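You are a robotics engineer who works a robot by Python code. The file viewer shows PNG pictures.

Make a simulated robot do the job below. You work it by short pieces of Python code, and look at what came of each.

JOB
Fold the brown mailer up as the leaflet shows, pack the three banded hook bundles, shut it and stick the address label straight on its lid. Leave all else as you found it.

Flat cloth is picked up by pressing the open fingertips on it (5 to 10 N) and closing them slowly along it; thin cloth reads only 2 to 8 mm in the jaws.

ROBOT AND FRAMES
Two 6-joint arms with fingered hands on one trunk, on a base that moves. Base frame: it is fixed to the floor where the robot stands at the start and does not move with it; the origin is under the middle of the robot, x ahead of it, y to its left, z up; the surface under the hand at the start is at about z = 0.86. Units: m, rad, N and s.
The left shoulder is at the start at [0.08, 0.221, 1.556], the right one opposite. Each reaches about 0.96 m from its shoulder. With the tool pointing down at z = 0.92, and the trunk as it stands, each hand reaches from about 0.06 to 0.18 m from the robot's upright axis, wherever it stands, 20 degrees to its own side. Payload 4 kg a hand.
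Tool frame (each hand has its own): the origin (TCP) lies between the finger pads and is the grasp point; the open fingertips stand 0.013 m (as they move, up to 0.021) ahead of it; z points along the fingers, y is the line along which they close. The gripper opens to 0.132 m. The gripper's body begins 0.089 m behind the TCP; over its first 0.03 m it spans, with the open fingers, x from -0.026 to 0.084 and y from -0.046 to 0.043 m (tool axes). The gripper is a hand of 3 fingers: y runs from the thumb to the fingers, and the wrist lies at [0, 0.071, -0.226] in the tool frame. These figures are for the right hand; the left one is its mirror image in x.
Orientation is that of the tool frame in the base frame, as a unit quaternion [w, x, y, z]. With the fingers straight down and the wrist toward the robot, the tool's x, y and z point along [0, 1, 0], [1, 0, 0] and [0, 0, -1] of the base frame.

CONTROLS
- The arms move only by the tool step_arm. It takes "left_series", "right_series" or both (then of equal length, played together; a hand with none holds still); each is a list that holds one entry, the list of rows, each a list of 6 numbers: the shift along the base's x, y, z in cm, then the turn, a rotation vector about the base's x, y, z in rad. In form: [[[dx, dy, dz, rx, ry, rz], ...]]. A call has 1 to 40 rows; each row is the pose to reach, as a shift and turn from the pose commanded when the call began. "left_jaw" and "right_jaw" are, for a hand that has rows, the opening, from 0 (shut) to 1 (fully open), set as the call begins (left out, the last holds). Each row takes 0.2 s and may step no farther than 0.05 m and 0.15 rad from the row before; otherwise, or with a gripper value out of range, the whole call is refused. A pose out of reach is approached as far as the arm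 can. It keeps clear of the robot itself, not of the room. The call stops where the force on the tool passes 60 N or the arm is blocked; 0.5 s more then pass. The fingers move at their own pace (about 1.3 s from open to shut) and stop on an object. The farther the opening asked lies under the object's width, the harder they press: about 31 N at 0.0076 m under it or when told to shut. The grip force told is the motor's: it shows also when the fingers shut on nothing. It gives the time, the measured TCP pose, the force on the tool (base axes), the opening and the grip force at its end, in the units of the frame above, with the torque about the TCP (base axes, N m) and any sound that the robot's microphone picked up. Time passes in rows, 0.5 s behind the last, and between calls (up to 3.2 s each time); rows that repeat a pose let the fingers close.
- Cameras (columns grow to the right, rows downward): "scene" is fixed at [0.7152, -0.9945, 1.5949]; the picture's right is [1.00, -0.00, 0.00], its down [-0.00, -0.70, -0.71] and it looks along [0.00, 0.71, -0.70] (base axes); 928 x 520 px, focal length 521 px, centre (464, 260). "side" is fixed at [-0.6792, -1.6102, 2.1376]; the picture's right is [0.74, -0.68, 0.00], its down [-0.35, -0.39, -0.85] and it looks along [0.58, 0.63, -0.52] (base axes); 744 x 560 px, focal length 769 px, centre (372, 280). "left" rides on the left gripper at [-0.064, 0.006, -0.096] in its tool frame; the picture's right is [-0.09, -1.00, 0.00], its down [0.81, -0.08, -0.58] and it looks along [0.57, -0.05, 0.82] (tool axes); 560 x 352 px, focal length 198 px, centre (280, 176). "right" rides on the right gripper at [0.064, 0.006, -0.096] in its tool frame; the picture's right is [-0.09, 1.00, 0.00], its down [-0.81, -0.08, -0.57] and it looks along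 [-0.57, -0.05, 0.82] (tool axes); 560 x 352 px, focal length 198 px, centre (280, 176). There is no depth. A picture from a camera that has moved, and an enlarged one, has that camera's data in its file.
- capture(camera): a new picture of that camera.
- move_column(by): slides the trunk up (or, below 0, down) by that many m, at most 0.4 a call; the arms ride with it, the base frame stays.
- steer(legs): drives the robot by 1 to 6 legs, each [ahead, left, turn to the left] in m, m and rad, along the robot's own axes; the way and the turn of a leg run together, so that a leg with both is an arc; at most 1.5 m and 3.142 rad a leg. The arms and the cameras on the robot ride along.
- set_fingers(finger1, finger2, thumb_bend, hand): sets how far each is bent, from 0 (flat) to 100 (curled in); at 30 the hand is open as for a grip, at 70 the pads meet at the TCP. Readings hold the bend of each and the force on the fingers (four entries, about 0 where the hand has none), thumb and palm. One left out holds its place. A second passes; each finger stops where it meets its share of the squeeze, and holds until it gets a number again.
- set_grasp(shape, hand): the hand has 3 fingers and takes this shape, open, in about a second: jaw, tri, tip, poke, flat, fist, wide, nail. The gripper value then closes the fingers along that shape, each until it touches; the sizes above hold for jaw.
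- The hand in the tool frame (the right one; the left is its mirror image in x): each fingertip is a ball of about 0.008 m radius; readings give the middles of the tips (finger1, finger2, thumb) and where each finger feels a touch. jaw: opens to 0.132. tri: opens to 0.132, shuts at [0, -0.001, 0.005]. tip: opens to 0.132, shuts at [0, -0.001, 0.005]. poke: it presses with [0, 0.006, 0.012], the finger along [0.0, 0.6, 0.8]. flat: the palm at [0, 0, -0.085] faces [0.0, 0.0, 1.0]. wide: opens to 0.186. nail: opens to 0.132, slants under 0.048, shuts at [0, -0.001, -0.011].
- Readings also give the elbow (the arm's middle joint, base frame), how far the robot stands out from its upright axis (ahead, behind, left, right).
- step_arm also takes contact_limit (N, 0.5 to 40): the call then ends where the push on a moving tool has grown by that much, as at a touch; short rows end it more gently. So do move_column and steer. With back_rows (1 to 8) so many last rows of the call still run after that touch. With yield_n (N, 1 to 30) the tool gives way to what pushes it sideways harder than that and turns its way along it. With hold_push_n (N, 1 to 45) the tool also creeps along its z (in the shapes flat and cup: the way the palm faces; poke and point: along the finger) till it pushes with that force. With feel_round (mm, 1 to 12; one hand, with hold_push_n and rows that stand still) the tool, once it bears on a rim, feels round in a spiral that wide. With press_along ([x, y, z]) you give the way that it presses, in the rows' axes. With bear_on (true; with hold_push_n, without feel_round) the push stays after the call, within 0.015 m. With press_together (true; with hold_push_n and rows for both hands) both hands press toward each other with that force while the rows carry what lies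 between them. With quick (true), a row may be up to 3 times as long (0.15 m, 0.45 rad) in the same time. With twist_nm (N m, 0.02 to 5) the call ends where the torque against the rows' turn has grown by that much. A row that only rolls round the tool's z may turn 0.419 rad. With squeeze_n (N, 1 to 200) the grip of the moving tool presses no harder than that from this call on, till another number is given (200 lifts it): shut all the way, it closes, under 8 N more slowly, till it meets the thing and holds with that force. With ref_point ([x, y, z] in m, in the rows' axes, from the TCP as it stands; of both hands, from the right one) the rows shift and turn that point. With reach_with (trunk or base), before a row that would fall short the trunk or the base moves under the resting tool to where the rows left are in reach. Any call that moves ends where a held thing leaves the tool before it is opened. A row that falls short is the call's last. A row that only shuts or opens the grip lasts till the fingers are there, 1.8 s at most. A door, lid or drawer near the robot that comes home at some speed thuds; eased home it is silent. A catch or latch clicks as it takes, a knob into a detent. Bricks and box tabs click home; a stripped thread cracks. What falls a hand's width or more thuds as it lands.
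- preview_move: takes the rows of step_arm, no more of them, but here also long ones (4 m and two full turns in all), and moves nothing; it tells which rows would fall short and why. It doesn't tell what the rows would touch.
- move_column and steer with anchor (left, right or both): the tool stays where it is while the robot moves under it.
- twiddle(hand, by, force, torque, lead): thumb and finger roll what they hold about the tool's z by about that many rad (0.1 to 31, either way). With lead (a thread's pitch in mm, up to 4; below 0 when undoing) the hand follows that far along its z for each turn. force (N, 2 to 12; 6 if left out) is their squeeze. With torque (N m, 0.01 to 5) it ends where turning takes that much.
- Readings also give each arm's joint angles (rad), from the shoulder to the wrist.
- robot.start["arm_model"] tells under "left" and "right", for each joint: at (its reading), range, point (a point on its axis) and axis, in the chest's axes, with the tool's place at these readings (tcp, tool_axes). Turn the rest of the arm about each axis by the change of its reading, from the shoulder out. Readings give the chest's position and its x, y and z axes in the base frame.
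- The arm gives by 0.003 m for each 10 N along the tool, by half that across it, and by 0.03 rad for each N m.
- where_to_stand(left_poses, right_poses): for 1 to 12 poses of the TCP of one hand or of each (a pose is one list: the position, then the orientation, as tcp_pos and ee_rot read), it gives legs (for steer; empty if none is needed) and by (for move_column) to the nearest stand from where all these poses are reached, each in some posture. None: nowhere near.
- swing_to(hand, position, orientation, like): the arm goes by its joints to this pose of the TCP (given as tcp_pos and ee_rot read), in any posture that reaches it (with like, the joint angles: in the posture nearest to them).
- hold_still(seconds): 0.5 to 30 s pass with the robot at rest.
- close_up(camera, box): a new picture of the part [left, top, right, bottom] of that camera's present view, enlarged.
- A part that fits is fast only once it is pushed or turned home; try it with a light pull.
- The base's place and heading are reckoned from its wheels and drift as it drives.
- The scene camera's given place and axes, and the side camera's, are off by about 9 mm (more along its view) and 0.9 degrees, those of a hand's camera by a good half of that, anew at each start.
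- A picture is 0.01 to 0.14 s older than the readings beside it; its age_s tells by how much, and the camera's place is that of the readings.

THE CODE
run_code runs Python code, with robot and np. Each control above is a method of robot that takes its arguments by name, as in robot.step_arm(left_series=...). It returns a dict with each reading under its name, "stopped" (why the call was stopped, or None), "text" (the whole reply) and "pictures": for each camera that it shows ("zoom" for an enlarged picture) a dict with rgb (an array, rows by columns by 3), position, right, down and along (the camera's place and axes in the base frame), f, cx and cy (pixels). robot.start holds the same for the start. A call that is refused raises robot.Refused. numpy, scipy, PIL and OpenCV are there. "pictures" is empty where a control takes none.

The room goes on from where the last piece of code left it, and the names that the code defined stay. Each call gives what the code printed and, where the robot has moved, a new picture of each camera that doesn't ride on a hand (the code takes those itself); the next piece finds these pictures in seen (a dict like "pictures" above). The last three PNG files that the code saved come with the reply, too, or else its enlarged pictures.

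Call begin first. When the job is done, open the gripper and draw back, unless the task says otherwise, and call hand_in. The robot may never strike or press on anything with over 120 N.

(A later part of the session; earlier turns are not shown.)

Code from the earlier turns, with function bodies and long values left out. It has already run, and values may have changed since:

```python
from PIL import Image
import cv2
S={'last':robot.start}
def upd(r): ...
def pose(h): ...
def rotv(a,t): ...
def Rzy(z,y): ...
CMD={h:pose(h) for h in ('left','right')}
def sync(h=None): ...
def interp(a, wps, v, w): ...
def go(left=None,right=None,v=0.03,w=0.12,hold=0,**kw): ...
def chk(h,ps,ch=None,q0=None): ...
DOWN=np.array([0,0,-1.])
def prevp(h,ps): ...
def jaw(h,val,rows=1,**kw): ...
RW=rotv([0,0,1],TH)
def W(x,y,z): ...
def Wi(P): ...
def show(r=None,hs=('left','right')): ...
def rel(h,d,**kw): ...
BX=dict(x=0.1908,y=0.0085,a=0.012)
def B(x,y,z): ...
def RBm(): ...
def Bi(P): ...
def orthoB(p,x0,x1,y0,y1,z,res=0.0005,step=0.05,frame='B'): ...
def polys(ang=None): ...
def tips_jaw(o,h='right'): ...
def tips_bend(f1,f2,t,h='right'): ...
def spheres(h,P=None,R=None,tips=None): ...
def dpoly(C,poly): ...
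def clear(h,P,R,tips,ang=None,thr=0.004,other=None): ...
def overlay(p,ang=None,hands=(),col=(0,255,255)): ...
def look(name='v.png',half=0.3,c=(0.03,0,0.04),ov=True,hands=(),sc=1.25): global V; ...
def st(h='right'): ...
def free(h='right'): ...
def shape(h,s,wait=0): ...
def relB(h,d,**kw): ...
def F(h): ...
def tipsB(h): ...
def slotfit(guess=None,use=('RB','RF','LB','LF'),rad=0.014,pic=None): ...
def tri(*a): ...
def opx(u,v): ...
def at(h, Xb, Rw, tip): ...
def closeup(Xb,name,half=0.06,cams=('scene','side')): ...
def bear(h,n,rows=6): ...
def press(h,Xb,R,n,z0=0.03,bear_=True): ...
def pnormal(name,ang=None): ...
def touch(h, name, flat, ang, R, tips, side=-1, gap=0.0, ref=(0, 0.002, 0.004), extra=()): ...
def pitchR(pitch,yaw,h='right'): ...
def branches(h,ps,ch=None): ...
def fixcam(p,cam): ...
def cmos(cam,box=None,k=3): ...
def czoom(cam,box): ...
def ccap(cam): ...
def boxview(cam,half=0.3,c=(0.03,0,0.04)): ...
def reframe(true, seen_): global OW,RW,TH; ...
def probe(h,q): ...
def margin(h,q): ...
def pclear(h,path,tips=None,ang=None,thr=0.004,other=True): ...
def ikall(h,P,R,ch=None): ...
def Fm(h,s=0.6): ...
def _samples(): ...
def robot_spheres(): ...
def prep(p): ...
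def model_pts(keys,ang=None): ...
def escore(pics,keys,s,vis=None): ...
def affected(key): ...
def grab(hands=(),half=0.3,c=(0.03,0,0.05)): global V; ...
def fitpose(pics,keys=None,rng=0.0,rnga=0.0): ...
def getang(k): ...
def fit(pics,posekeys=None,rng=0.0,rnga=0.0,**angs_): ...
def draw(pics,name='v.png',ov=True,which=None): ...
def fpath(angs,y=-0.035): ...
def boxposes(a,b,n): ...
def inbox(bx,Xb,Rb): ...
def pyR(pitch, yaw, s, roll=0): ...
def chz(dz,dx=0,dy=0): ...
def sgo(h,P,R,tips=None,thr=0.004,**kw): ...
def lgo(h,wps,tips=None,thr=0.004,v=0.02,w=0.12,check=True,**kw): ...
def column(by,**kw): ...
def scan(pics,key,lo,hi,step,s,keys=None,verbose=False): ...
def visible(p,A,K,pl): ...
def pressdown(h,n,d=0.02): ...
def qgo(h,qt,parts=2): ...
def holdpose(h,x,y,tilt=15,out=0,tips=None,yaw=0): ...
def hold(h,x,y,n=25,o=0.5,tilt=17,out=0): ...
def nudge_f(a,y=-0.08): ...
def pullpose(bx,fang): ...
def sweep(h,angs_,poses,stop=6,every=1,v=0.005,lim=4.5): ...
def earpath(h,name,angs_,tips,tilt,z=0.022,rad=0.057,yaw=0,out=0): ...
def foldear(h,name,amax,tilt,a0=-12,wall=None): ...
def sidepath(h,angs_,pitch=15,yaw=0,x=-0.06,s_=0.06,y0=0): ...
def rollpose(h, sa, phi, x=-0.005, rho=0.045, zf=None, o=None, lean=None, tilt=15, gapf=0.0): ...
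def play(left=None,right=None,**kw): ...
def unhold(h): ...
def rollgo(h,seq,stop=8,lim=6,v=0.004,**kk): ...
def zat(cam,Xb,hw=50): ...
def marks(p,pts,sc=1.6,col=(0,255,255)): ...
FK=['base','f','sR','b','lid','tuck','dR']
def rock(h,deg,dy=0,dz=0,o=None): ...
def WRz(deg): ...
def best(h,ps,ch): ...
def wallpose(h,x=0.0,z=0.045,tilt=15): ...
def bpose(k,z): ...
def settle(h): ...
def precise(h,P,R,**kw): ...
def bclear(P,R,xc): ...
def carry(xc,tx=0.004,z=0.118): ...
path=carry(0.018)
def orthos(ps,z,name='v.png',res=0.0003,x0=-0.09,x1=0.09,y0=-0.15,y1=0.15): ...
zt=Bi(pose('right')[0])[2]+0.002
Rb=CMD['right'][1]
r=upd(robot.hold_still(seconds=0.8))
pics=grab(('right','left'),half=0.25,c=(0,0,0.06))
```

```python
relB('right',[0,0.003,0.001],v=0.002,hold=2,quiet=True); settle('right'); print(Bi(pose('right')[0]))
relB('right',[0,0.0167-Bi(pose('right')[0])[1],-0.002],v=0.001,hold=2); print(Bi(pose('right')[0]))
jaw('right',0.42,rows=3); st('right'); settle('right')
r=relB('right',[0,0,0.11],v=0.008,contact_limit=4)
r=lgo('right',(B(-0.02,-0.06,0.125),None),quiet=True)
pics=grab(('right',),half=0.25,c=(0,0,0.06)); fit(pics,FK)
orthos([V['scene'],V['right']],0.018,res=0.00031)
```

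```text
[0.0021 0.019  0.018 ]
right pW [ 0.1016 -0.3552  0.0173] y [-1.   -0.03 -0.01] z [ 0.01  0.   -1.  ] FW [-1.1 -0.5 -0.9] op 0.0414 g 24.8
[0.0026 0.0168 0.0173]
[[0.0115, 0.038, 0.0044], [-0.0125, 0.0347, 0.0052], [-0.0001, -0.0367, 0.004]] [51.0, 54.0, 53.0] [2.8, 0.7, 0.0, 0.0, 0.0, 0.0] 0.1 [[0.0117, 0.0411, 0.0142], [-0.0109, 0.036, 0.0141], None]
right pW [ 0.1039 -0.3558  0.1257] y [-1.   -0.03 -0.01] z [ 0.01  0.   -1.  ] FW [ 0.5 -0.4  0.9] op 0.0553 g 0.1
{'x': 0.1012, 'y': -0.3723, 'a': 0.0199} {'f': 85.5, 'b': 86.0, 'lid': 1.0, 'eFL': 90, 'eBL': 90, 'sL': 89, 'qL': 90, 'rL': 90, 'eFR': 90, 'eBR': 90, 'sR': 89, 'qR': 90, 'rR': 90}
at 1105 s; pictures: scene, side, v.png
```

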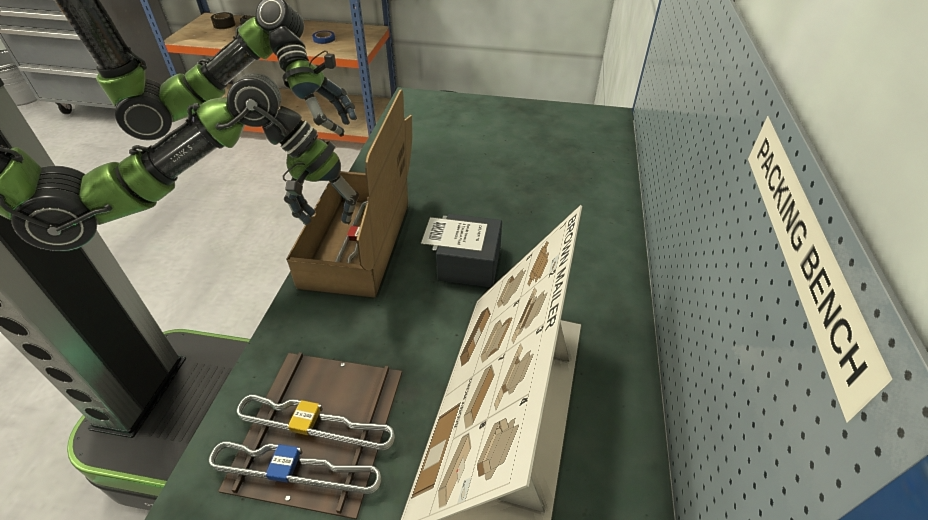

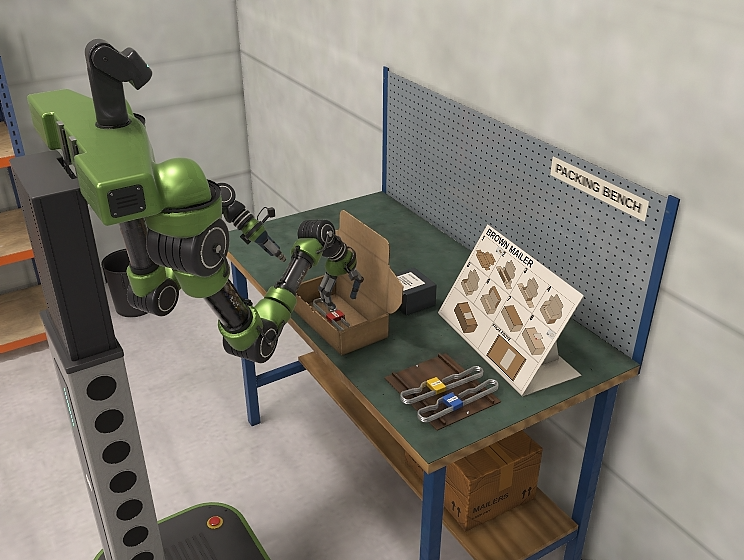

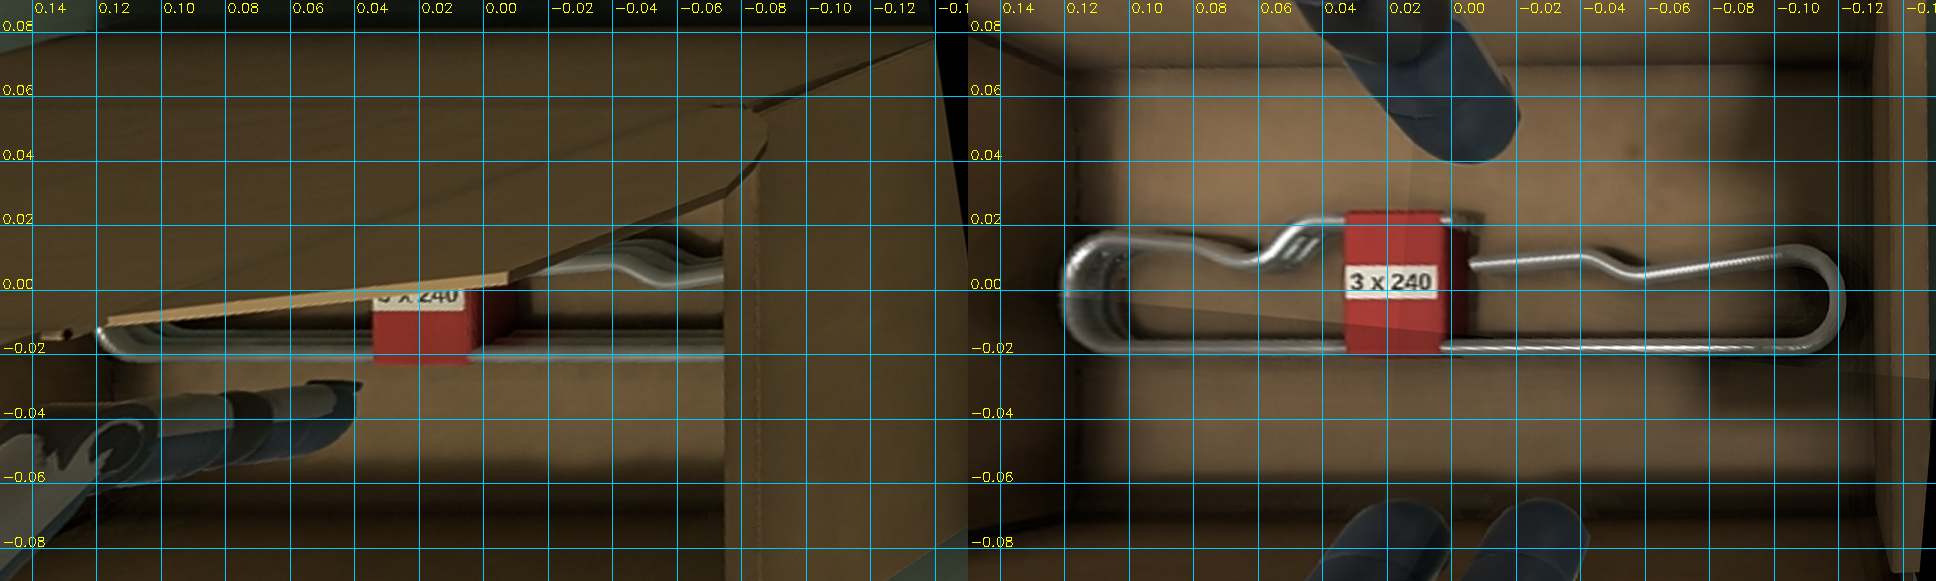

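```python
jaw('right',0.75,rows=2); tj=S['last']['right_fingertips']; print(tj)
def pushpose(xface,dirn,tj,tilt=0,yc=0.0,z=0.013):
    # hand with tool y ~ +Y; leading finger and thumb touch the plane x=xface, pushing along dirn*X
    f=np.array(tj[1] if dirn>0 else tj[0]); t=np.array(tj[2])
    R0=rotv([0,1,0],-np.radians(tilt))@Rzy(DOWN,(0,1,0)); d=R0@(f-t); yaw=np.arctan2(d[0],d[1]); R=rotv([0,0,1],yaw)@R0
    m=R@(f+t)/2; zl=min((R@np.array(k))[2] for k in tj)
    return B(xface-dirn*0.0082-m[0],yc-m[1],z-zl),RBm()@R
ps=[pushpose(x,1,tj) for x in (-0.027,-0.005,0.031)]
for p in ps: print(Bi(p[0]),clear('right',*p,tj,None,0.012,spheres('left')))
up=(ps[0][0]+[0,0,0.11],ps[0][1])
print(chk('right',interp(CMD['right'],[up]+ps,0.02,0.1))[1:])
r=lgo('right',[up],thr=0.006)
if r is not None: r=lgo('right',[ps[0]],thr=0.001,v=0.008,contact_limit=3)
if r is not None and not r['stopped']:
    settle('right'); print(Bi(pose('right')[0]))
    r=go(right=ps[1],v=0.003,contact_limit=5)
    pics=grab(('right',),half=0.25,c=(0,0,0.06)); fit(pics,FK,rng=0.016,rnga=0.03); draw(pics,which=[0,2])
```

```text
[[0.0117, 0.0572, 0.0053], [-0.0114, 0.057, 0.005], [0.0001, -0.059, 0.0037]]
[-0.0409  0.0004  0.0183] {'base': ('f1c', 2.0), 'f': ('f1c', 9.3), 'table': ('f1c', 5.0)}
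[-0.0189  0.0004  0.0183] {'base': ('f1c', 2.0), 'table': ('f1c', 5.0)}
[0.0171 0.0004 0.0183] {'base': ('f1c', 2.0), 'table': ('f1c', 5.0)}
(-0.13, [(24, np.float64(0.016), 0.02)])
right hand would fall short: row 12, 13 (row 12: joint 5 at its end (1 is at the shoulder); short by 0.006 m and 0.14 rad; the last pose is in reach with the trunk moved by 0.1 m; with reach_with the robot looks for a place from which the rows are in reach)
right fingertips at the last pose, as now
at 1106 s; pictures: scene, side
```

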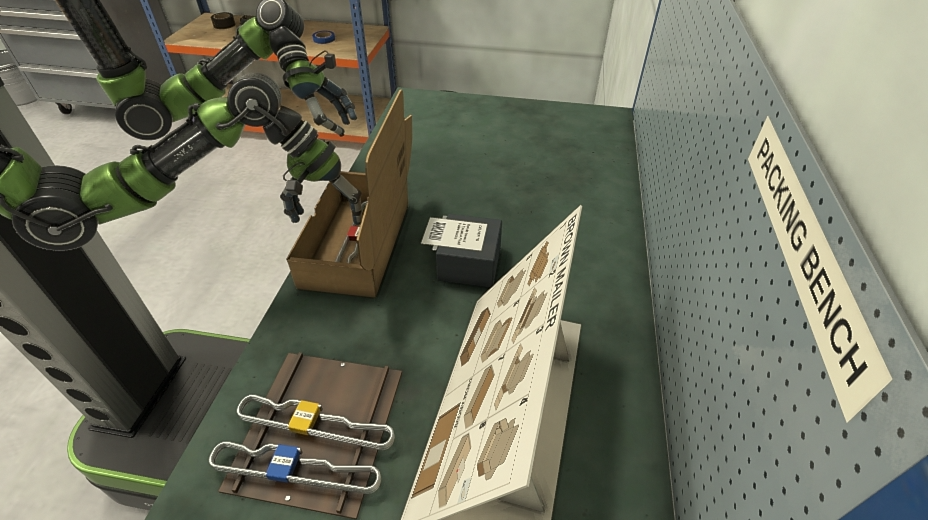

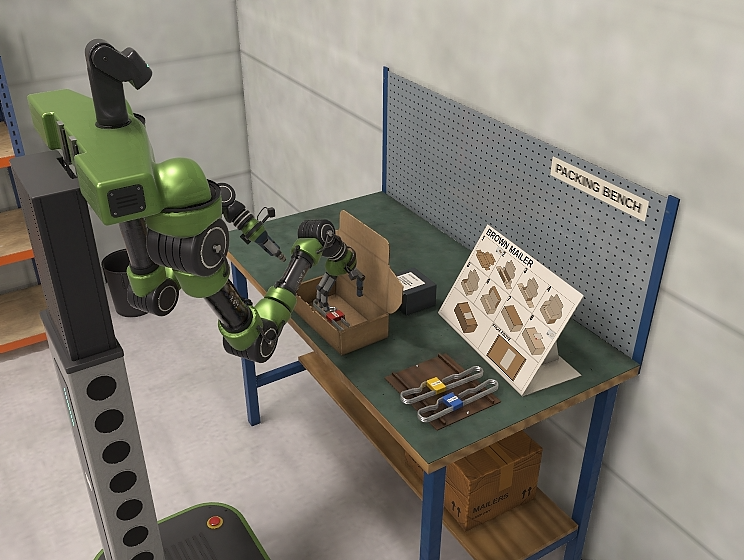

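```python
jaw('right',0.42,rows=1)
r=lgo('right',[(W(0.075,-0.55,0.125),WRz(168)),(W(0.09,-0.70,0.12),WRz(138)),(W(0.15,-0.80,0.11),WRz(91))],thr=0.006)
jaw('left',0.75,rows=2); settle('left'); tj=S['last']['left_fingertips']
def pushpose(xface,dirn,tj,tilt=0,yc=0.0,z=0.013):
    f=np.array(min(tj[:2],key=lambda k:dirn*k[0])); t=np.array(tj[2])
    R0=rotv([0,1,0],-np.radians(tilt))@Rzy(DOWN,(0,1,0)); d=R0@(f-t); yaw=np.arctan2(d[0],d[1]); R=rotv([0,0,1],yaw)@R0
    m=R@(f+t)/2; zl=min((R@np.array(k))[2] for k in tj)
    return B(xface-dirn*0.0082-m[0],yc-m[1],z-zl),RBm()@R
ps=[pushpose(x,1,tj,tl) for x,tl in ((-0.026,3),(-0.005,8),(0.031,15))]
for p in ps: print(Bi(p[0]),clear('left',*p,tj,None,0.012,spheres('right')))
up=(ps[0][0]+[0,0,0.10],pushpose(0,1,tj,14)[1]); mid=(ps[0][0]+[0,0,0.05],pushpose(0,1,tj,6)[1])
print(chk('left',interp(CMD['left'],[up,mid]+ps,0.02,0.1))[1:])
```

```text
right pW [ 0.1483 -0.8021  0.1092] y [-0.02  1.    0.  ] z [-0.  0. -1.] FW [-0.1  0.8  0.9] op 0.0551 g 0.0
[-0.0407  0.0006  0.0189] {'base': ('f2c', 2.0), 'f': ('f2b', 8.4), 'table': ('f2c', 5.0)}
[-0.02    0.0005  0.0199] {'base': ('f2c', 2.0), 'table': ('f2c', 5.0)}
[0.0156 0.0005 0.0212] {'base': ('f2c', 2.0), 'lid': ('cam', 9.8), 'table': ('f2c', 5.0)}
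(0.2, [])
at 1115 s; pictures: scene, side
```

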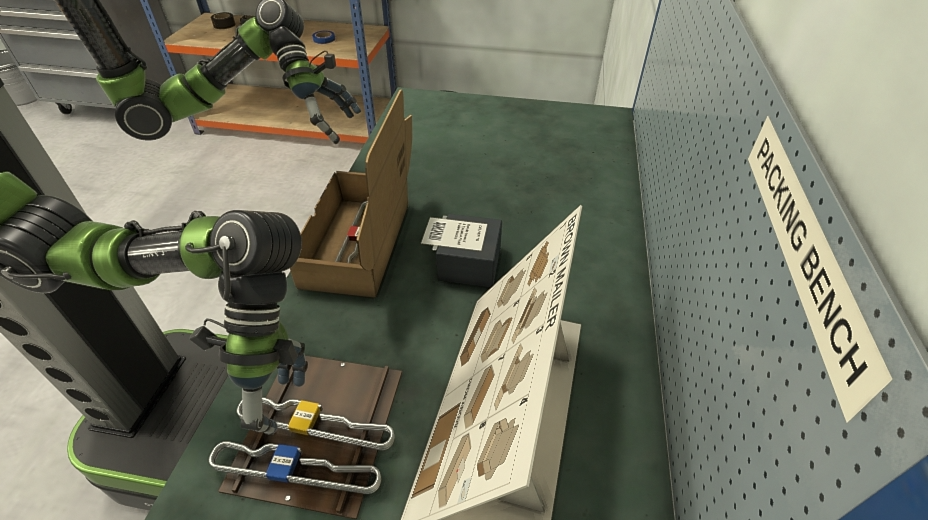

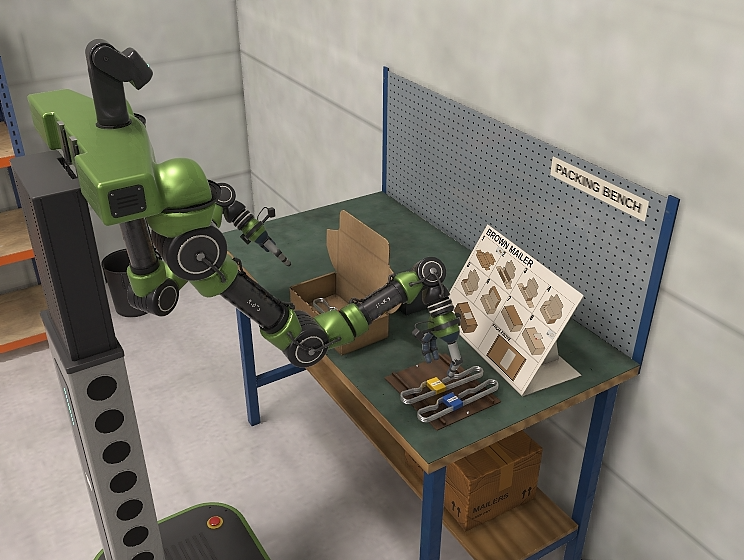

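```python
ps=[pushpose(x,1,tj,tl,z=0.0145) for x,tl in ((-0.026,3),(-0.005,8),(0.031,15))]
r=lgo('left',[up],thr=0.006)
if r is not None: settle('left'); r=lgo('left',[mid,ps[0]],thr=0.001,v=0.008,contact_limit=3)
if r is not None and not r['stopped']:
    settle('left'); print(Bi(pose('left')[0]))
    r=go(left=ps[1],v=0.003,contact_limit=5)
    pics=grab(('left',),half=0.25,c=(0,0,0.06)); fit(pics,FK,rng=0.016,rnga=0.03); draw(pics,which=[0,2]); st('left')
```

```text
left pW [ 0.0584 -0.3747  0.1179] y [-0.13  0.99  0.  ] z [ 0.24  0.03 -0.97] FW [0.1 0.4 0.6] op 0.1003 g 0.0
left pW [ 0.0618 -0.372   0.0198] y [-0.13  0.99 -0.  ] z [ 0.06  0.01 -1.  ] FW [ 0.2 -0.9  0.1] op 0.1003 g 0.1
[-0.0394  0.0013  0.0197]
left pW [ 0.0795 -0.3709  0.0234] y [-0.13  0.99  0.  ] z [ 0.13  0.02 -0.99] FW [ 0.4 -0.2  1.1] op 0.099 g 0.0
{'x': 0.0998, 'y': -0.3716, 'a': 0.0278} {'f': 85.5, 'b': 86.0, 'lid': 1.0, 'eFL': 90, 'eBL': 90, 'sL': 89, 'qL': 90, 'rL': 90, 'eFR': 90, 'eBR': 90, 'sR': 89, 'qR': 90, 'rR': 90}
[[-0.0122, 0.0573, 0.0047], [0.012, 0.0569, 0.0053], [0.0001, -0.0594, 0.0037]] [40.0, 40.0, 40.0] [0.5, 0.1, 0.0, 0.0, 0.4, 0.1] 0.0 [[-0.0176, 0.0573, 0.0083], None, [-0.0078, -0.0586, 0.0056]]
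at 1125 s; pictures: scene, side, v.png
```

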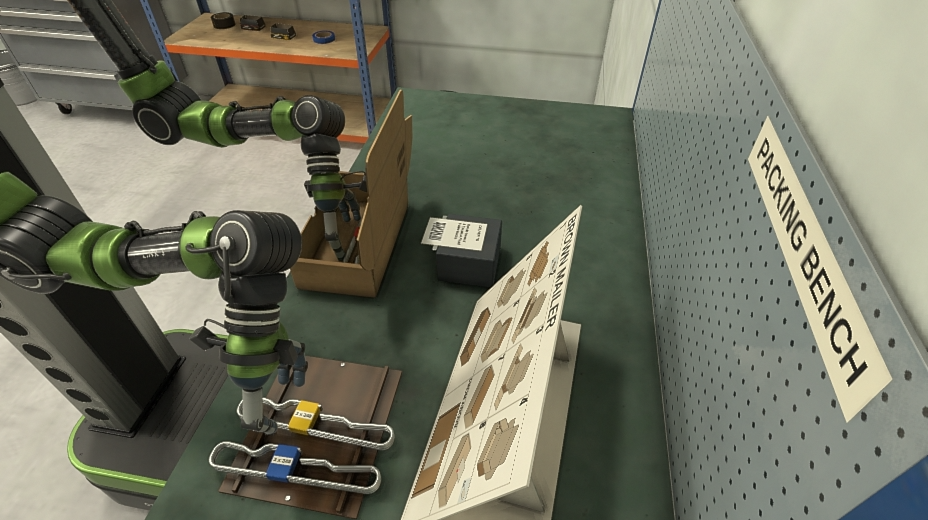

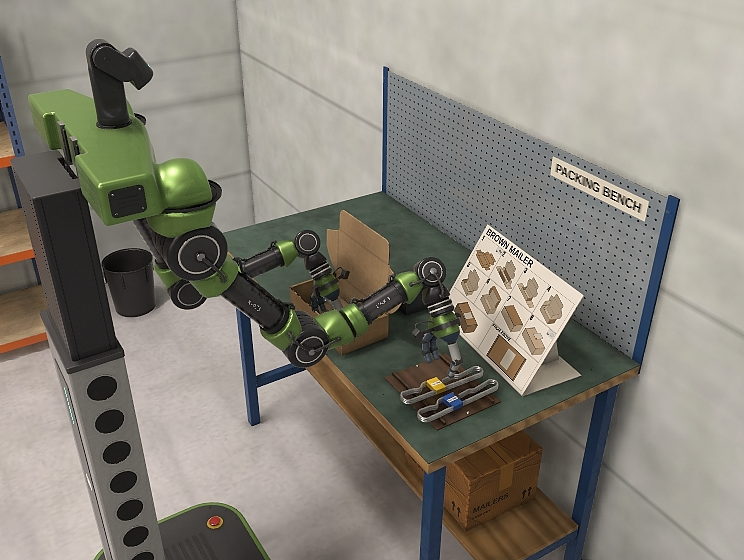

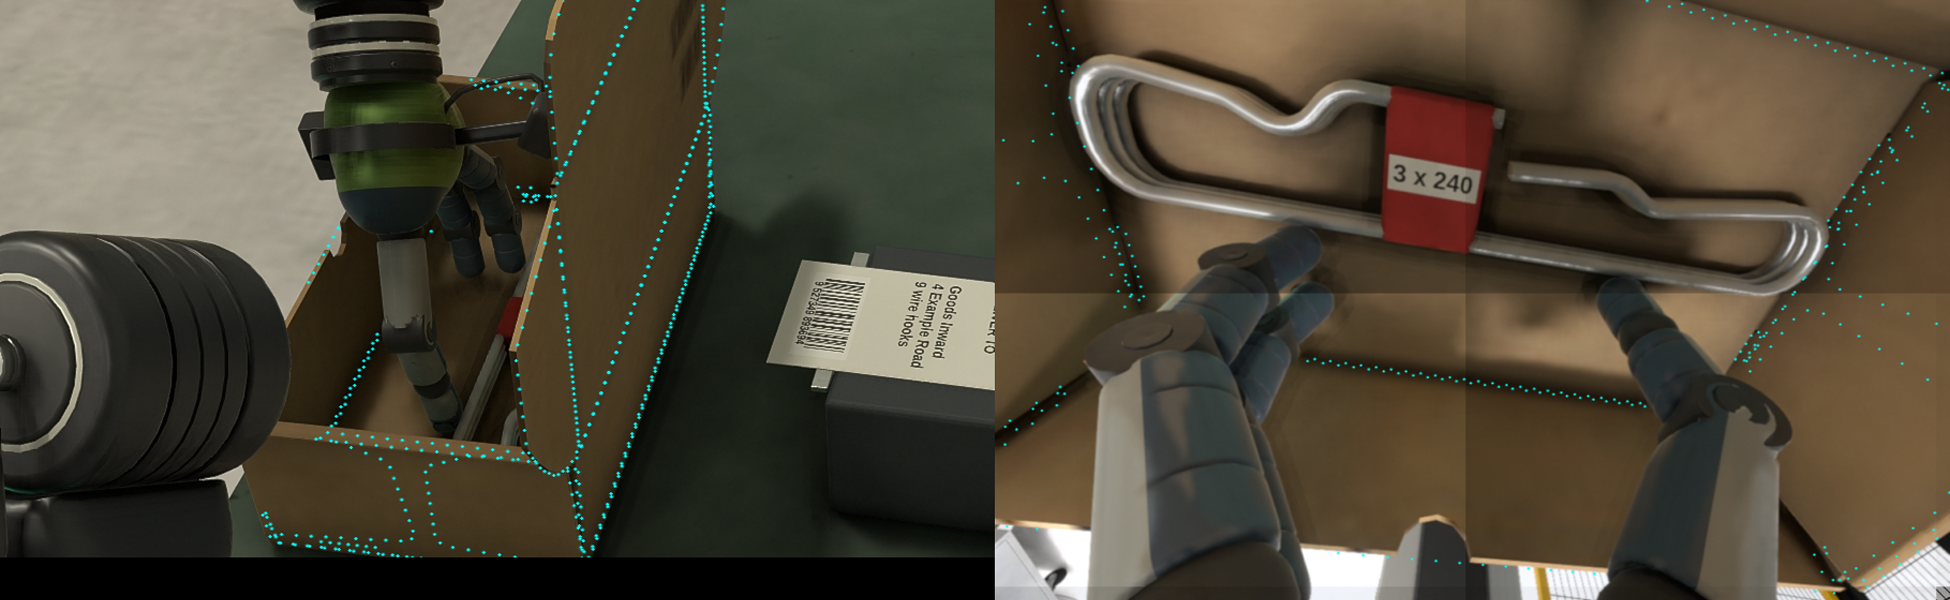

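```python
go(left=pushpose(-0.007,1,tj,8,z=0.012),v=0.002,quiet=True); settle('left'); print(tipsB('left'))
r=go(left=pushpose(0.029,1,tj,15,z=0.0128),v=0.003,contact_limit=4,hold=1); print(tipsB('left'))
r=lgo('left',[pushpose(0.015,1,tj,15,z=0.014),(B(-0.02,0,0.11),pushpose(0,1,tj,22)[1])],thr=0.001,v=0.01,quiet=True); settle('left')
pics=grab(('left',),half=0.25,c=(0,0,0.06)); fit(pics,FK,rng=0.008,rnga=0.02); orthos([V['left']],0.018,res=0.0002)
```

```text
[[-0.0163  0.0601  0.0173]
 [-0.0391  0.0573  0.014 ]
 [-0.0149 -0.057   0.0164]]
left pW [ 0.1124 -0.3714  0.0213] y [-0.13  0.99 -0.01] z [ 0.26  0.03 -0.96] FW [-0.4 -0.7 -0.1] op 0.0993 g 0.1
[[ 0.0198  0.0585  0.0196]
 [-0.0042  0.0556  0.013 ]
 [ 0.0196 -0.0592  0.018 ]]
{'x': 0.0999, 'y': -0.3719, 'a': 0.0281} {'f': 85.5, 'b': 86.0, 'lid': 1.0, 'eFL': 90, 'eBL': 90, 'sL': 89, 'qL': 90, 'rL': 90, 'eFR': 90, 'eBR': 90, 'sR': 89, 'qR': 90, 'rR': 90}
at 1133 s; pictures: scene, side, v.png
```

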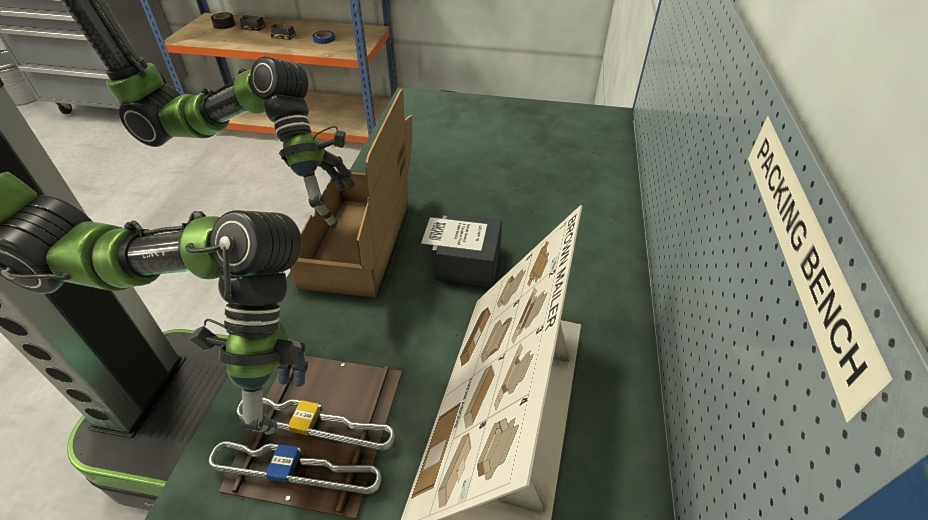

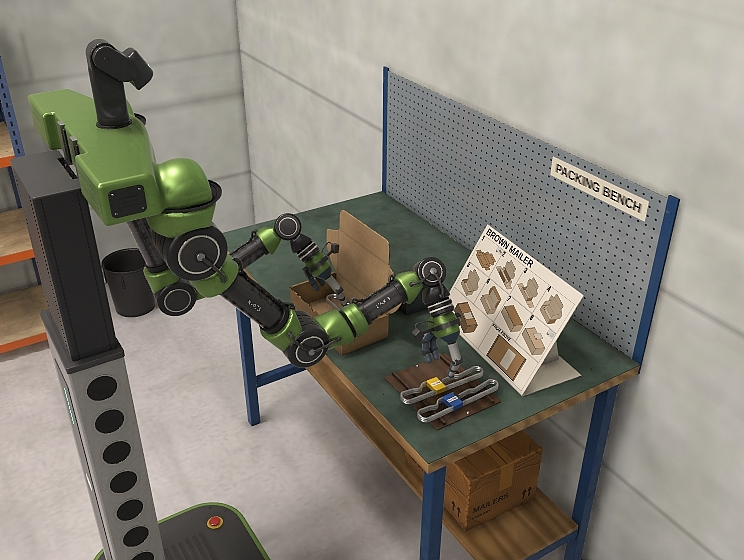

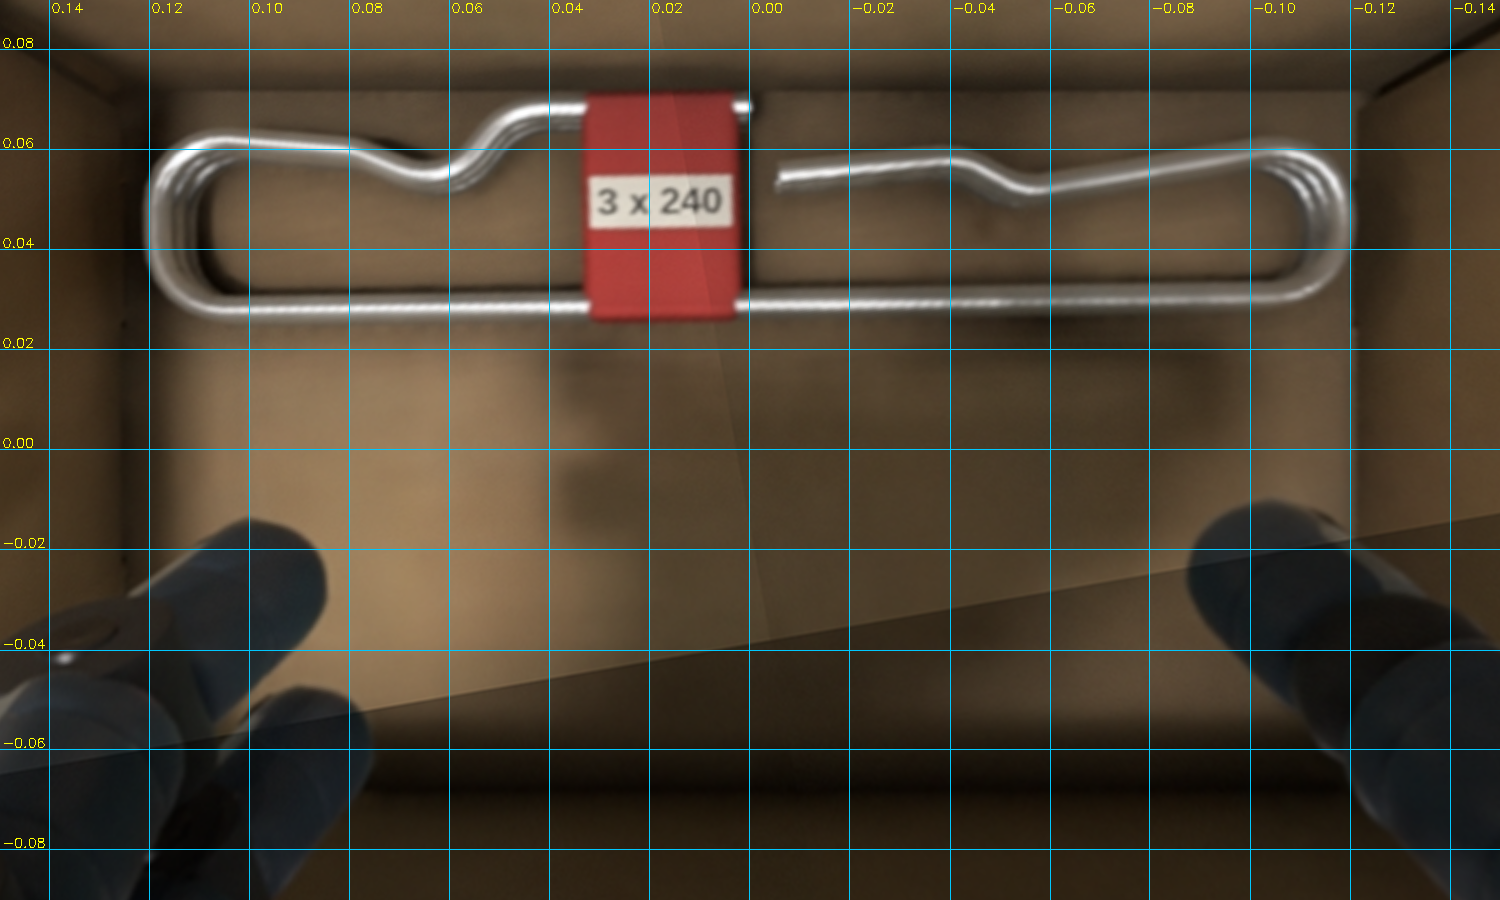

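```python
r=lgo('left',[pushpose(0.015,1,tj,15,z=0.014)],thr=0.001,v=0.01,quiet=True); settle('left')
r=go(left=pushpose(0.0325,1,tj,15,z=0.0122),v=0.002,contact_limit=4,hold=1); print(tipsB('left'))
r=lgo('left',[pushpose(0.015,1,tj,15,z=0.014),(B(-0.02,0,0.11),pushpose(0,1,tj,22)[1])],thr=0.001,v=0.01,quiet=True); settle('left')
pics=grab(('left',),half=0.25,c=(0,0,0.06)); fit(pics,FK,rng=0.008,rnga=0.02); orthos([V['left']],0.018,'v1.png',res=0.0003)
r=lgo('left',(W(0.03,-0.16,0.15),pyR(58,0,1)),quiet=True)
jaw('right',0.395,rows=2); settle('right')
P,R=bpose('yellow',0.06); P=P+RW@[-0.002,0.0012,0]; precise('right',P,R,v=0.015)
r=go(right=(P-[0,0,0.0318],R),v=0.004,contact_limit=3); st('right')
a=cmos('right',k=2); b=czoom('scene',[220,360,400,480])
Image.fromarray(np.hstack([cv2.resize(np.asarray(a['rgb']).astype('uint8'),(827,520)),np.asarray(b['rgb']).astype('uint8')])).save('v.png')
```

```text
left pW [ 0.1171 -0.3711  0.0204] y [-0.14  0.99 -0.  ] z [ 0.25  0.03 -0.97] FW [-1.2 -0.9  1. ] op 0.0993 g 0.1
[[ 0.0239  0.0591  0.0188]
 [-0.0001  0.0561  0.0124]
 [ 0.0246 -0.0586  0.0169]]
{'x': 0.1009, 'y': -0.3733, 'a': 0.0304} {'f': 85.5, 'b': 86.0, 'lid': 1.0, 'eFL': 90, 'eBL': 90, 'sL': 89, 'qL': 90, 'rL': 90, 'eFR': 90, 'eBR': 90, 'sR': 89, 'qR': 90, 'rR': 90}
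  RESYNC right [4.6 2.4 3.9] 0.004
at [ 0.1529 -0.7772  0.0574] err [0.8 0.3 2.6]
right pW [ 0.1528 -0.7777  0.0283] y [0.04 1.   0.  ] z [ 0.  0. -1.] FW [-0.2 -0.4  0.5] op 0.0517 g 0.0
[[0.0116, 0.0339, 0.0049], [-0.0121, 0.0341, 0.0052], [-0.0002, -0.0359, 0.0039]] [54.0, 55.0, 54.0] [0.0, 0.1, 0.0, 0.1, 0.0, 0.1] 0.0 None
at 1151 s; pictures: scene, side, v1.png, v.png
```

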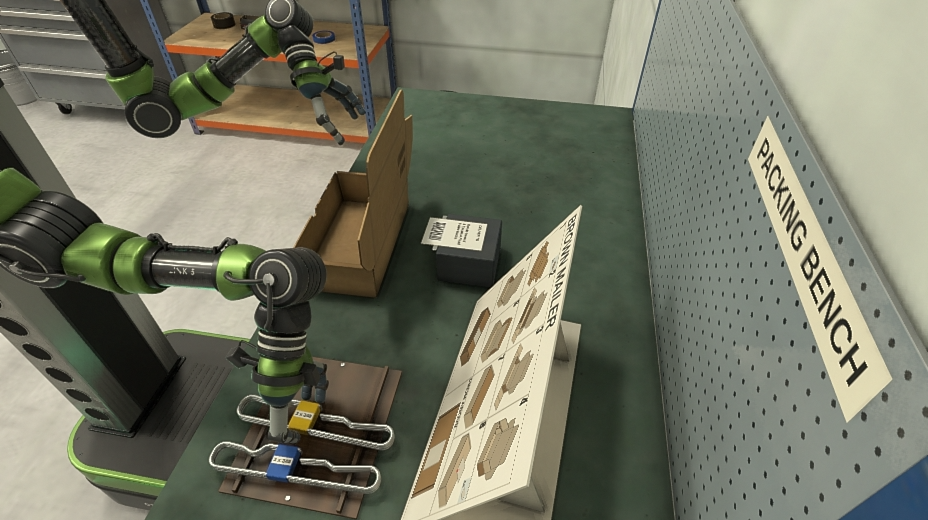

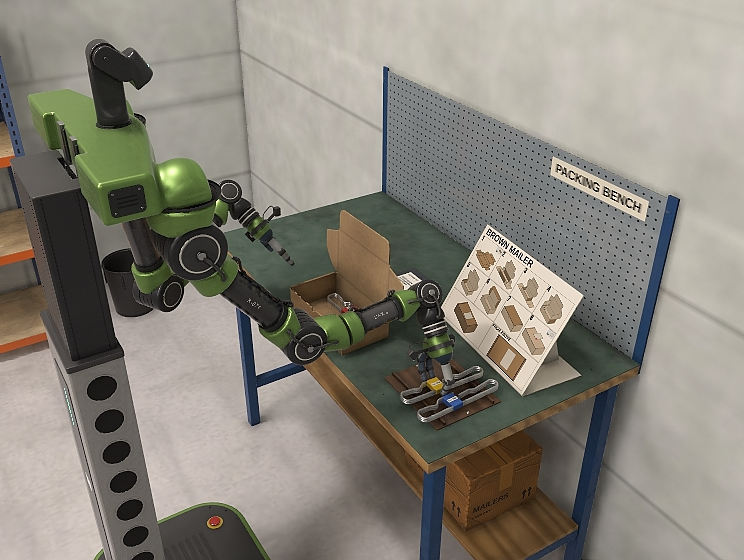

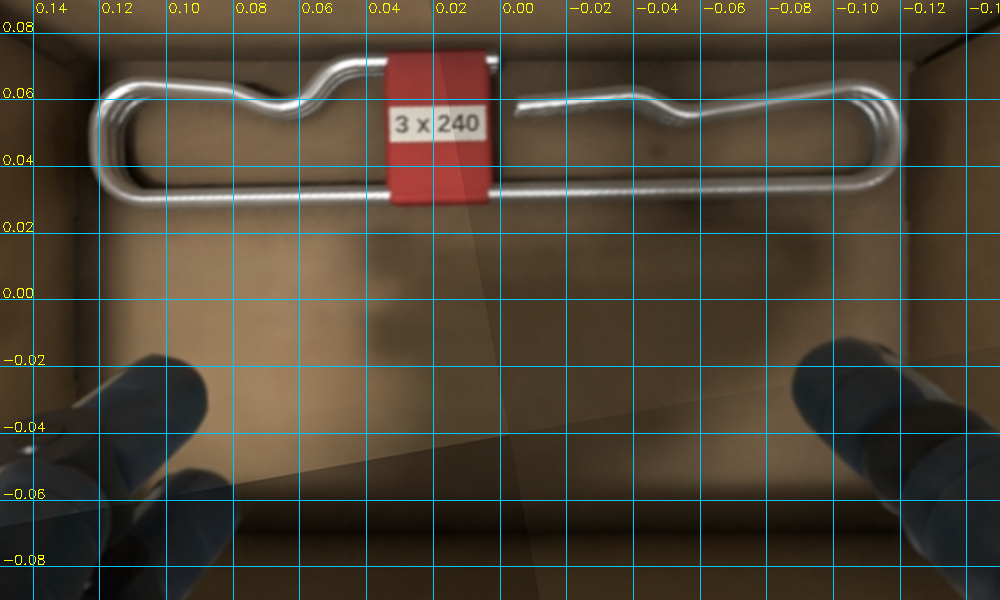

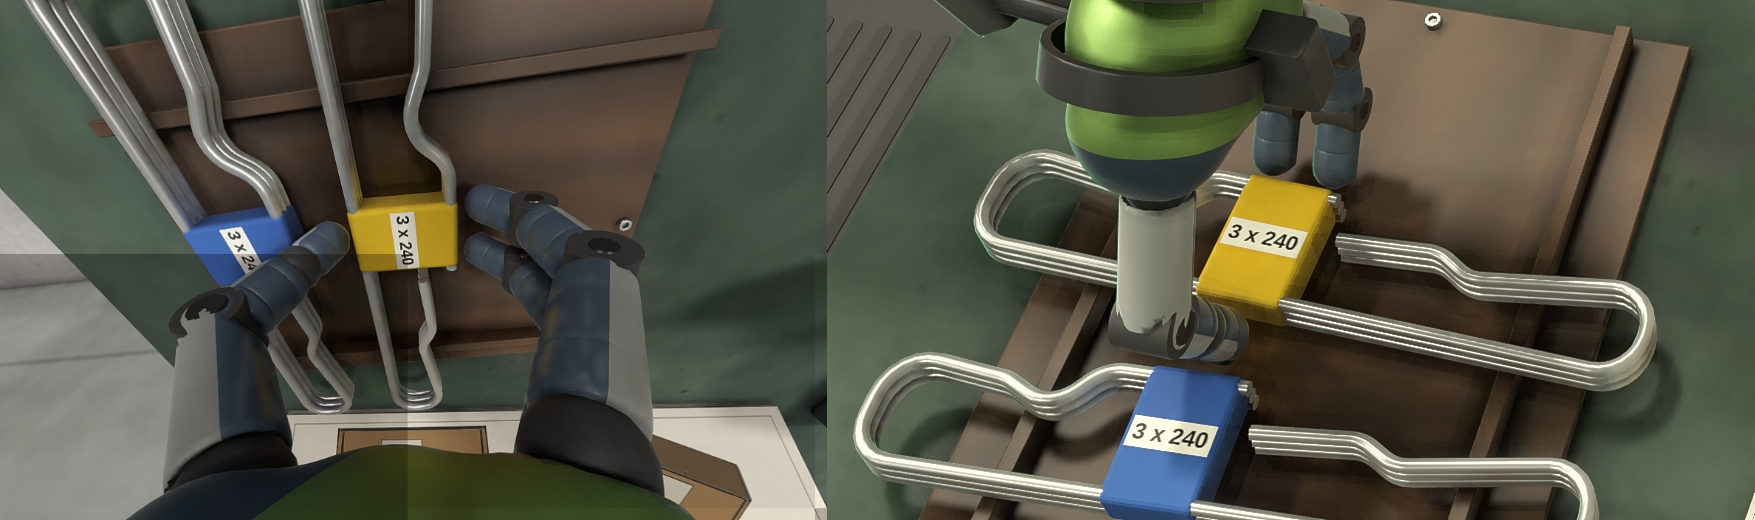

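```python
rel('right',[0.0018,-0.001,0],v=0.002,hold=1,quiet=True)
jaw('right',0.0,rows=3,squeeze_n=25); st('right'); show(hs=['right'])
r=rel('right',[0,0,0.02],v=0.004); r=upd(robot.hold_still(seconds=0.8)); print(r['right_mean force'],r['right_ft_torque']); sync('right')
if r['right_mean force'][2]<-1.5:
    path=carry(-0.017,tx=-0.005)
    if prevp('right',path):
        r=play(right=path); settle('right'); st('right')
        pics=grab(('right','left'),half=0.25,c=(0,0,0.06)); print(Bi(pose('right')[0]))
        orthos([V['scene'],V['side'],V['right'],V['left']],Bi(pose('right')[0])[2]+0.002,res=0.00031,x0=-0.05,x1=0.05)
```

```text
[[0.0124, 0.0289, 0.0047], [-0.0118, 0.0294, 0.0053], [0.0002, -0.0281, 0.0028]] [57.0, 57.0, 57.0] [12.0, 12.0, 0.0, 0.1, 24.2, 0.0] 25.3 [[0.0116, 0.0246, 0.0049], [-0.0109, 0.0248, 0.0053], [-0.0006, -0.022, 0.0035]]
right pW [ 0.155  -0.7775  0.0293] y [0.04 1.   0.  ] z [ 0.  0. -1.] FW [ 0.1 -0.3 -0.4] op 0.0418 g 25.3
right pW [ 0.1545 -0.7783  0.0495] y [0.04 1.   0.  ] z [ 0.  0. -1.] FW [-0.1 -0.3 -2.1] op 0.0417 g 24.2
[0.03, 0.02, -2.35] [0.02, 0.03, -0.02]
(0.18, []) (23.2, 'dR') [] 46
right every row is in reach
right pW [ 0.0959 -0.39    0.1158] y [-1.   -0.03 -0.  ] z [ 0. -0. -1.] FW [-0.6 -0.2 -2.3] op 0.0415 g 25.2
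[[0.0124, 0.0289, 0.0047], [-0.0118, 0.0294, 0.0053], [0.0002, -0.0281, 0.0028]] [58.0, 58.0, 57.0] [11.9, 12.6, 0.1, 0.0, 24.3, 0.1] 24.8 [[0.0123, 0.0228, 0.0045], [-0.0108, 0.0225, 0.0052], [0.0002, -0.0225, 0.0024]]
[-0.0056 -0.0165  0.1159]
at 1168 s; pictures: scene, side, v.png
```

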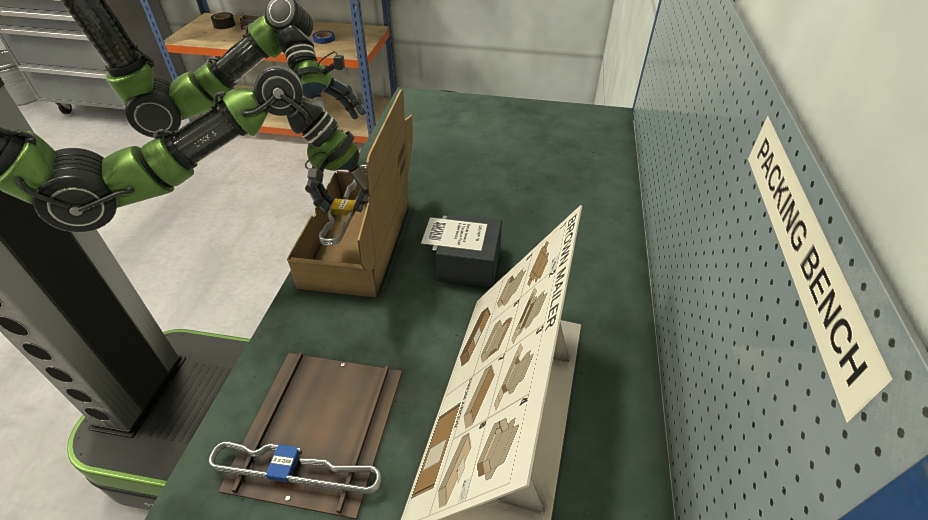

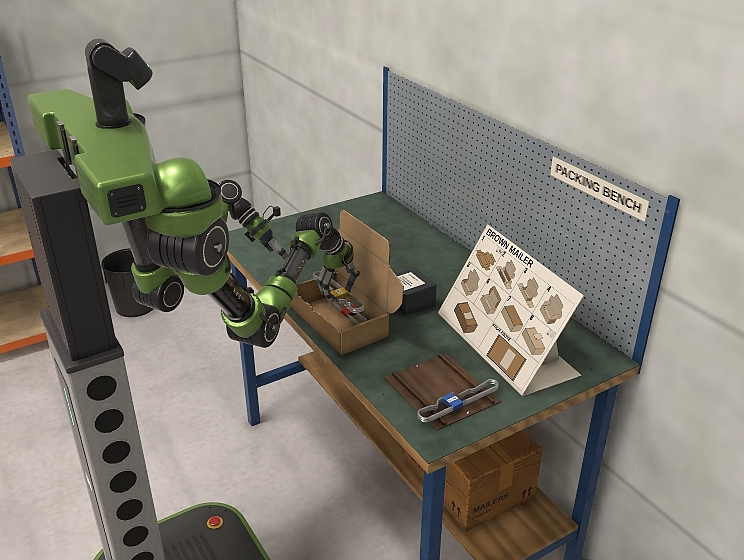

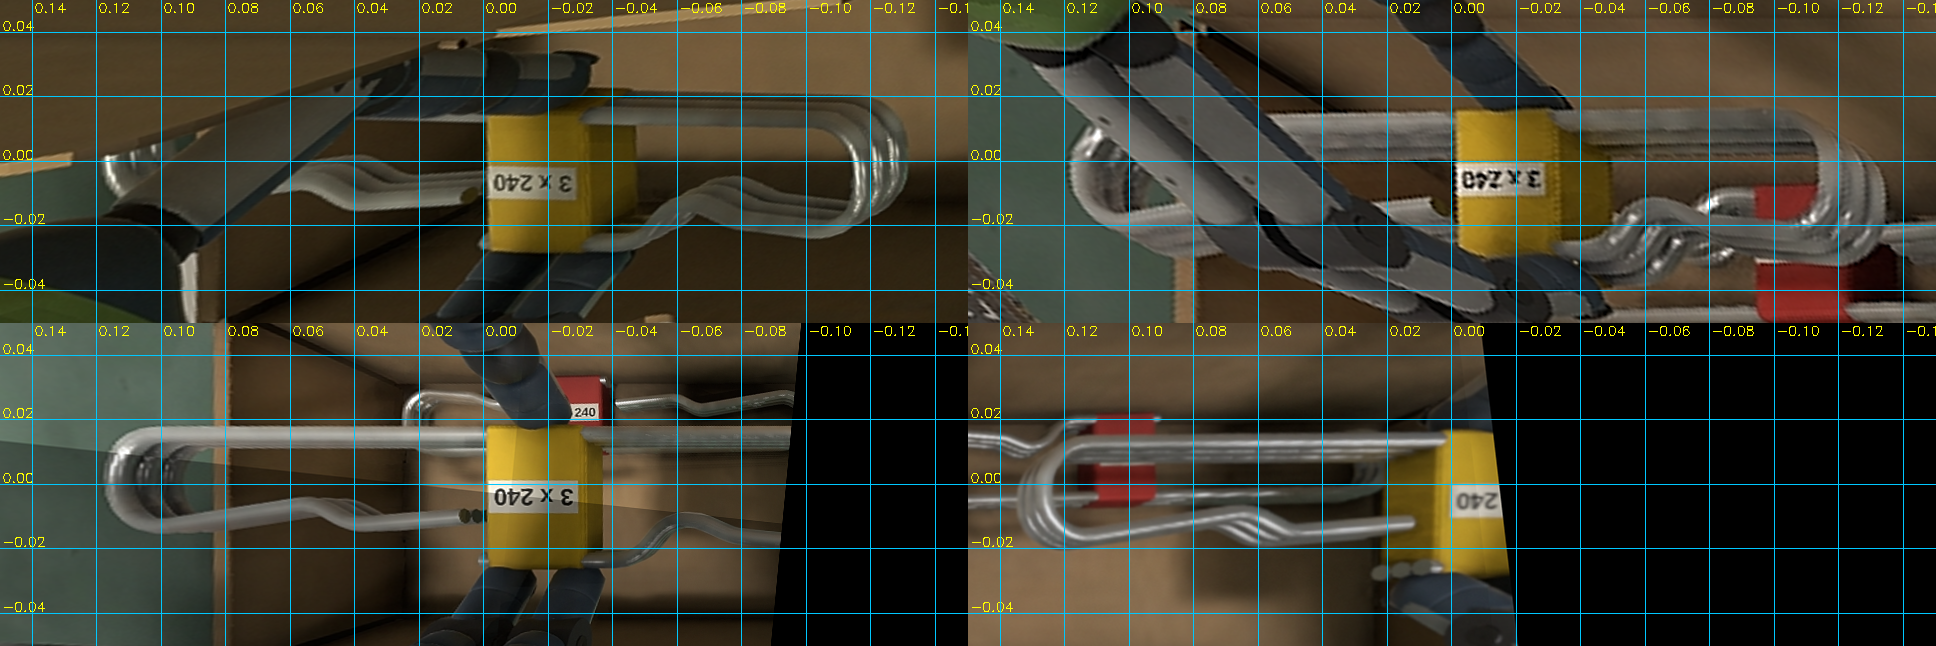

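```python
tjr=S['last']['right_fingertips']
def leanpose(x,y,z,lean):
    return B(x,y,z),RBm()@rotv([0,1,0],np.radians(lean))@Rzy(DOWN,(-1,0,0))
for lean,x in ((15,-0.028),(18,-0.031),(20,-0.033)):
    P,R=leanpose(x,-0.0187,0.024,lean); cs=np.array([[0,y,z] for y in(-0.022,0.023) for z in(-0.002,0.014)])
    print(lean,clear('right',P,R,tjr,None,0.015),clear('right',P,R,tips_jaw(0.38),None,0.015).get('f'),[Bi(P+R@c)[[0,2]] for c in cs])
    path=interp(CMD['right'],[leanpose(x+0.008,-0.0187,0.10,lean),leanpose(x+0.003,-0.0187,0.045,lean),(P,R)],0.01,0.05)
    print('   ',chk('right',path)[1:],pclear('right',path[:-2],thr=0.005)[:3],min(bclear(*p,-0.017) for p in path))
```

```text
15 {'base': ('thc', 2.5), 'f': ('f2b', 1.9), 'table': ('thc', 5.5)} ('f1b', -0.9) [array([-0.0062,  0.0202]), array([-0.0104,  0.0048]), array([-0.0497,  0.0319]), array([-0.0538,  0.0164])]
    (0.37, []) [(12, {'f': ('f2b', 5.0)})] (9.1, 'rR')
18 {'base': ('thc', 1.2), 'f': ('f2b', 0.2), 'table': ('thc', 4.2)} ('f1b', -2.4) [array([-0.0095,  0.0191]), array([-0.0144,  0.0039]), array([-0.0523,  0.033 ]), array([-0.0572,  0.0178])]
    (0.37, []) [(12, {'f': ('f2b', 4.9)}), (13, {'f': ('f2b', 3.3)})] (9.1, 'rR')
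20 {'base': ('thc', 0.3), 'f': ('f2b', -0.8), 'table': ('thc', 3.3)} ('f1b', -3.4) [array([-0.0116,  0.0184]), array([-0.0171,  0.0033]), array([-0.0539,  0.0337]), array([-0.0594,  0.0187])]
    (0.36, []) [(13, {'f': ('f2b', 3.8)}), (14, {'f': ('f2b', 2.3)})] (9.2, 'rR')
at 1168 s; pictures: none, as the robot has not moved
```

```python
lean,x=21,-0.027
r=go(right=[leanpose(x+0.008,-0.0187,0.10,lean)],v=0.01,w=0.05)
r=go(right=[leanpose(x+0.002,-0.0187,0.04,lean)],v=0.006,contact_limit=3); settle('right'); print(Bi(pose('right')[0]))
if not r['stopped']:
    r=go(right=[leanpose(x,-0.0187,0.021,lean)],v=0.002,contact_limit=2.5); settle('right'); print(Bi(pose('right')[0]),F('right'))
    e=-0.0187-Bi(pose('right')[0])[1]
    if abs(e)>0.0015: relB('right',[0,e*0.7,0.0005],v=0.001,hold=2,quiet=True); settle('right'); print(Bi(pose('right')[0]))
    st('right'); pics=grab(('right',),half=0.25,c=(0,0,0.06)); draw(pics,which=[0,2],ov=False)
```

```text
right pW [ 0.0832 -0.391   0.1003] y [-0.93 -0.03  0.36] z [-0.36 -0.01 -0.93] FW [ 0.1  0.2 -1.6] op 0.0415 g 24.8
right pW [ 0.078  -0.3921  0.0396] y [-0.93 -0.03  0.36] z [-0.36 -0.01 -0.93] FW [ 0.8  0.1 -2.3] op 0.0415 g 25.2
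[-0.0236 -0.0182  0.0396]
  >> stopped in row 10 (right hand): the force on the tool changed by as much as was asked; the commanded pose now lies on the row's line, as far along as the tool got
STOPPED: stopped in row 10 (right hand): the force on the tool changed by as much as was asked; the commanded pose now lies on the row's line, as far along as the tool got
right pW [ 0.0738 -0.3925  0.0272] y [-0.93 -0.03  0.36] z [-0.36 -0.01 -0.93] FW [-1.5  0.7  0.5] op 0.0413 g 24.8
[-0.0278 -0.0184  0.0272] [-0.6884 -0.127  -0.2   ]
[[0.0121, 0.0279, 0.0045], [-0.0121, 0.0282, 0.0049], [0.0005, -0.0287, 0.0045]] [58.0, 58.0, 57.0] [12.1, 12.0, 0.0, 0.0, 27.5, 0.0] 25.0 [[0.0122, 0.023, 0.0049], [-0.0114, 0.022, 0.0054], [0.0007, -0.0248, 0.0044]]
at 1177 s; pictures: scene, side, v.png
```

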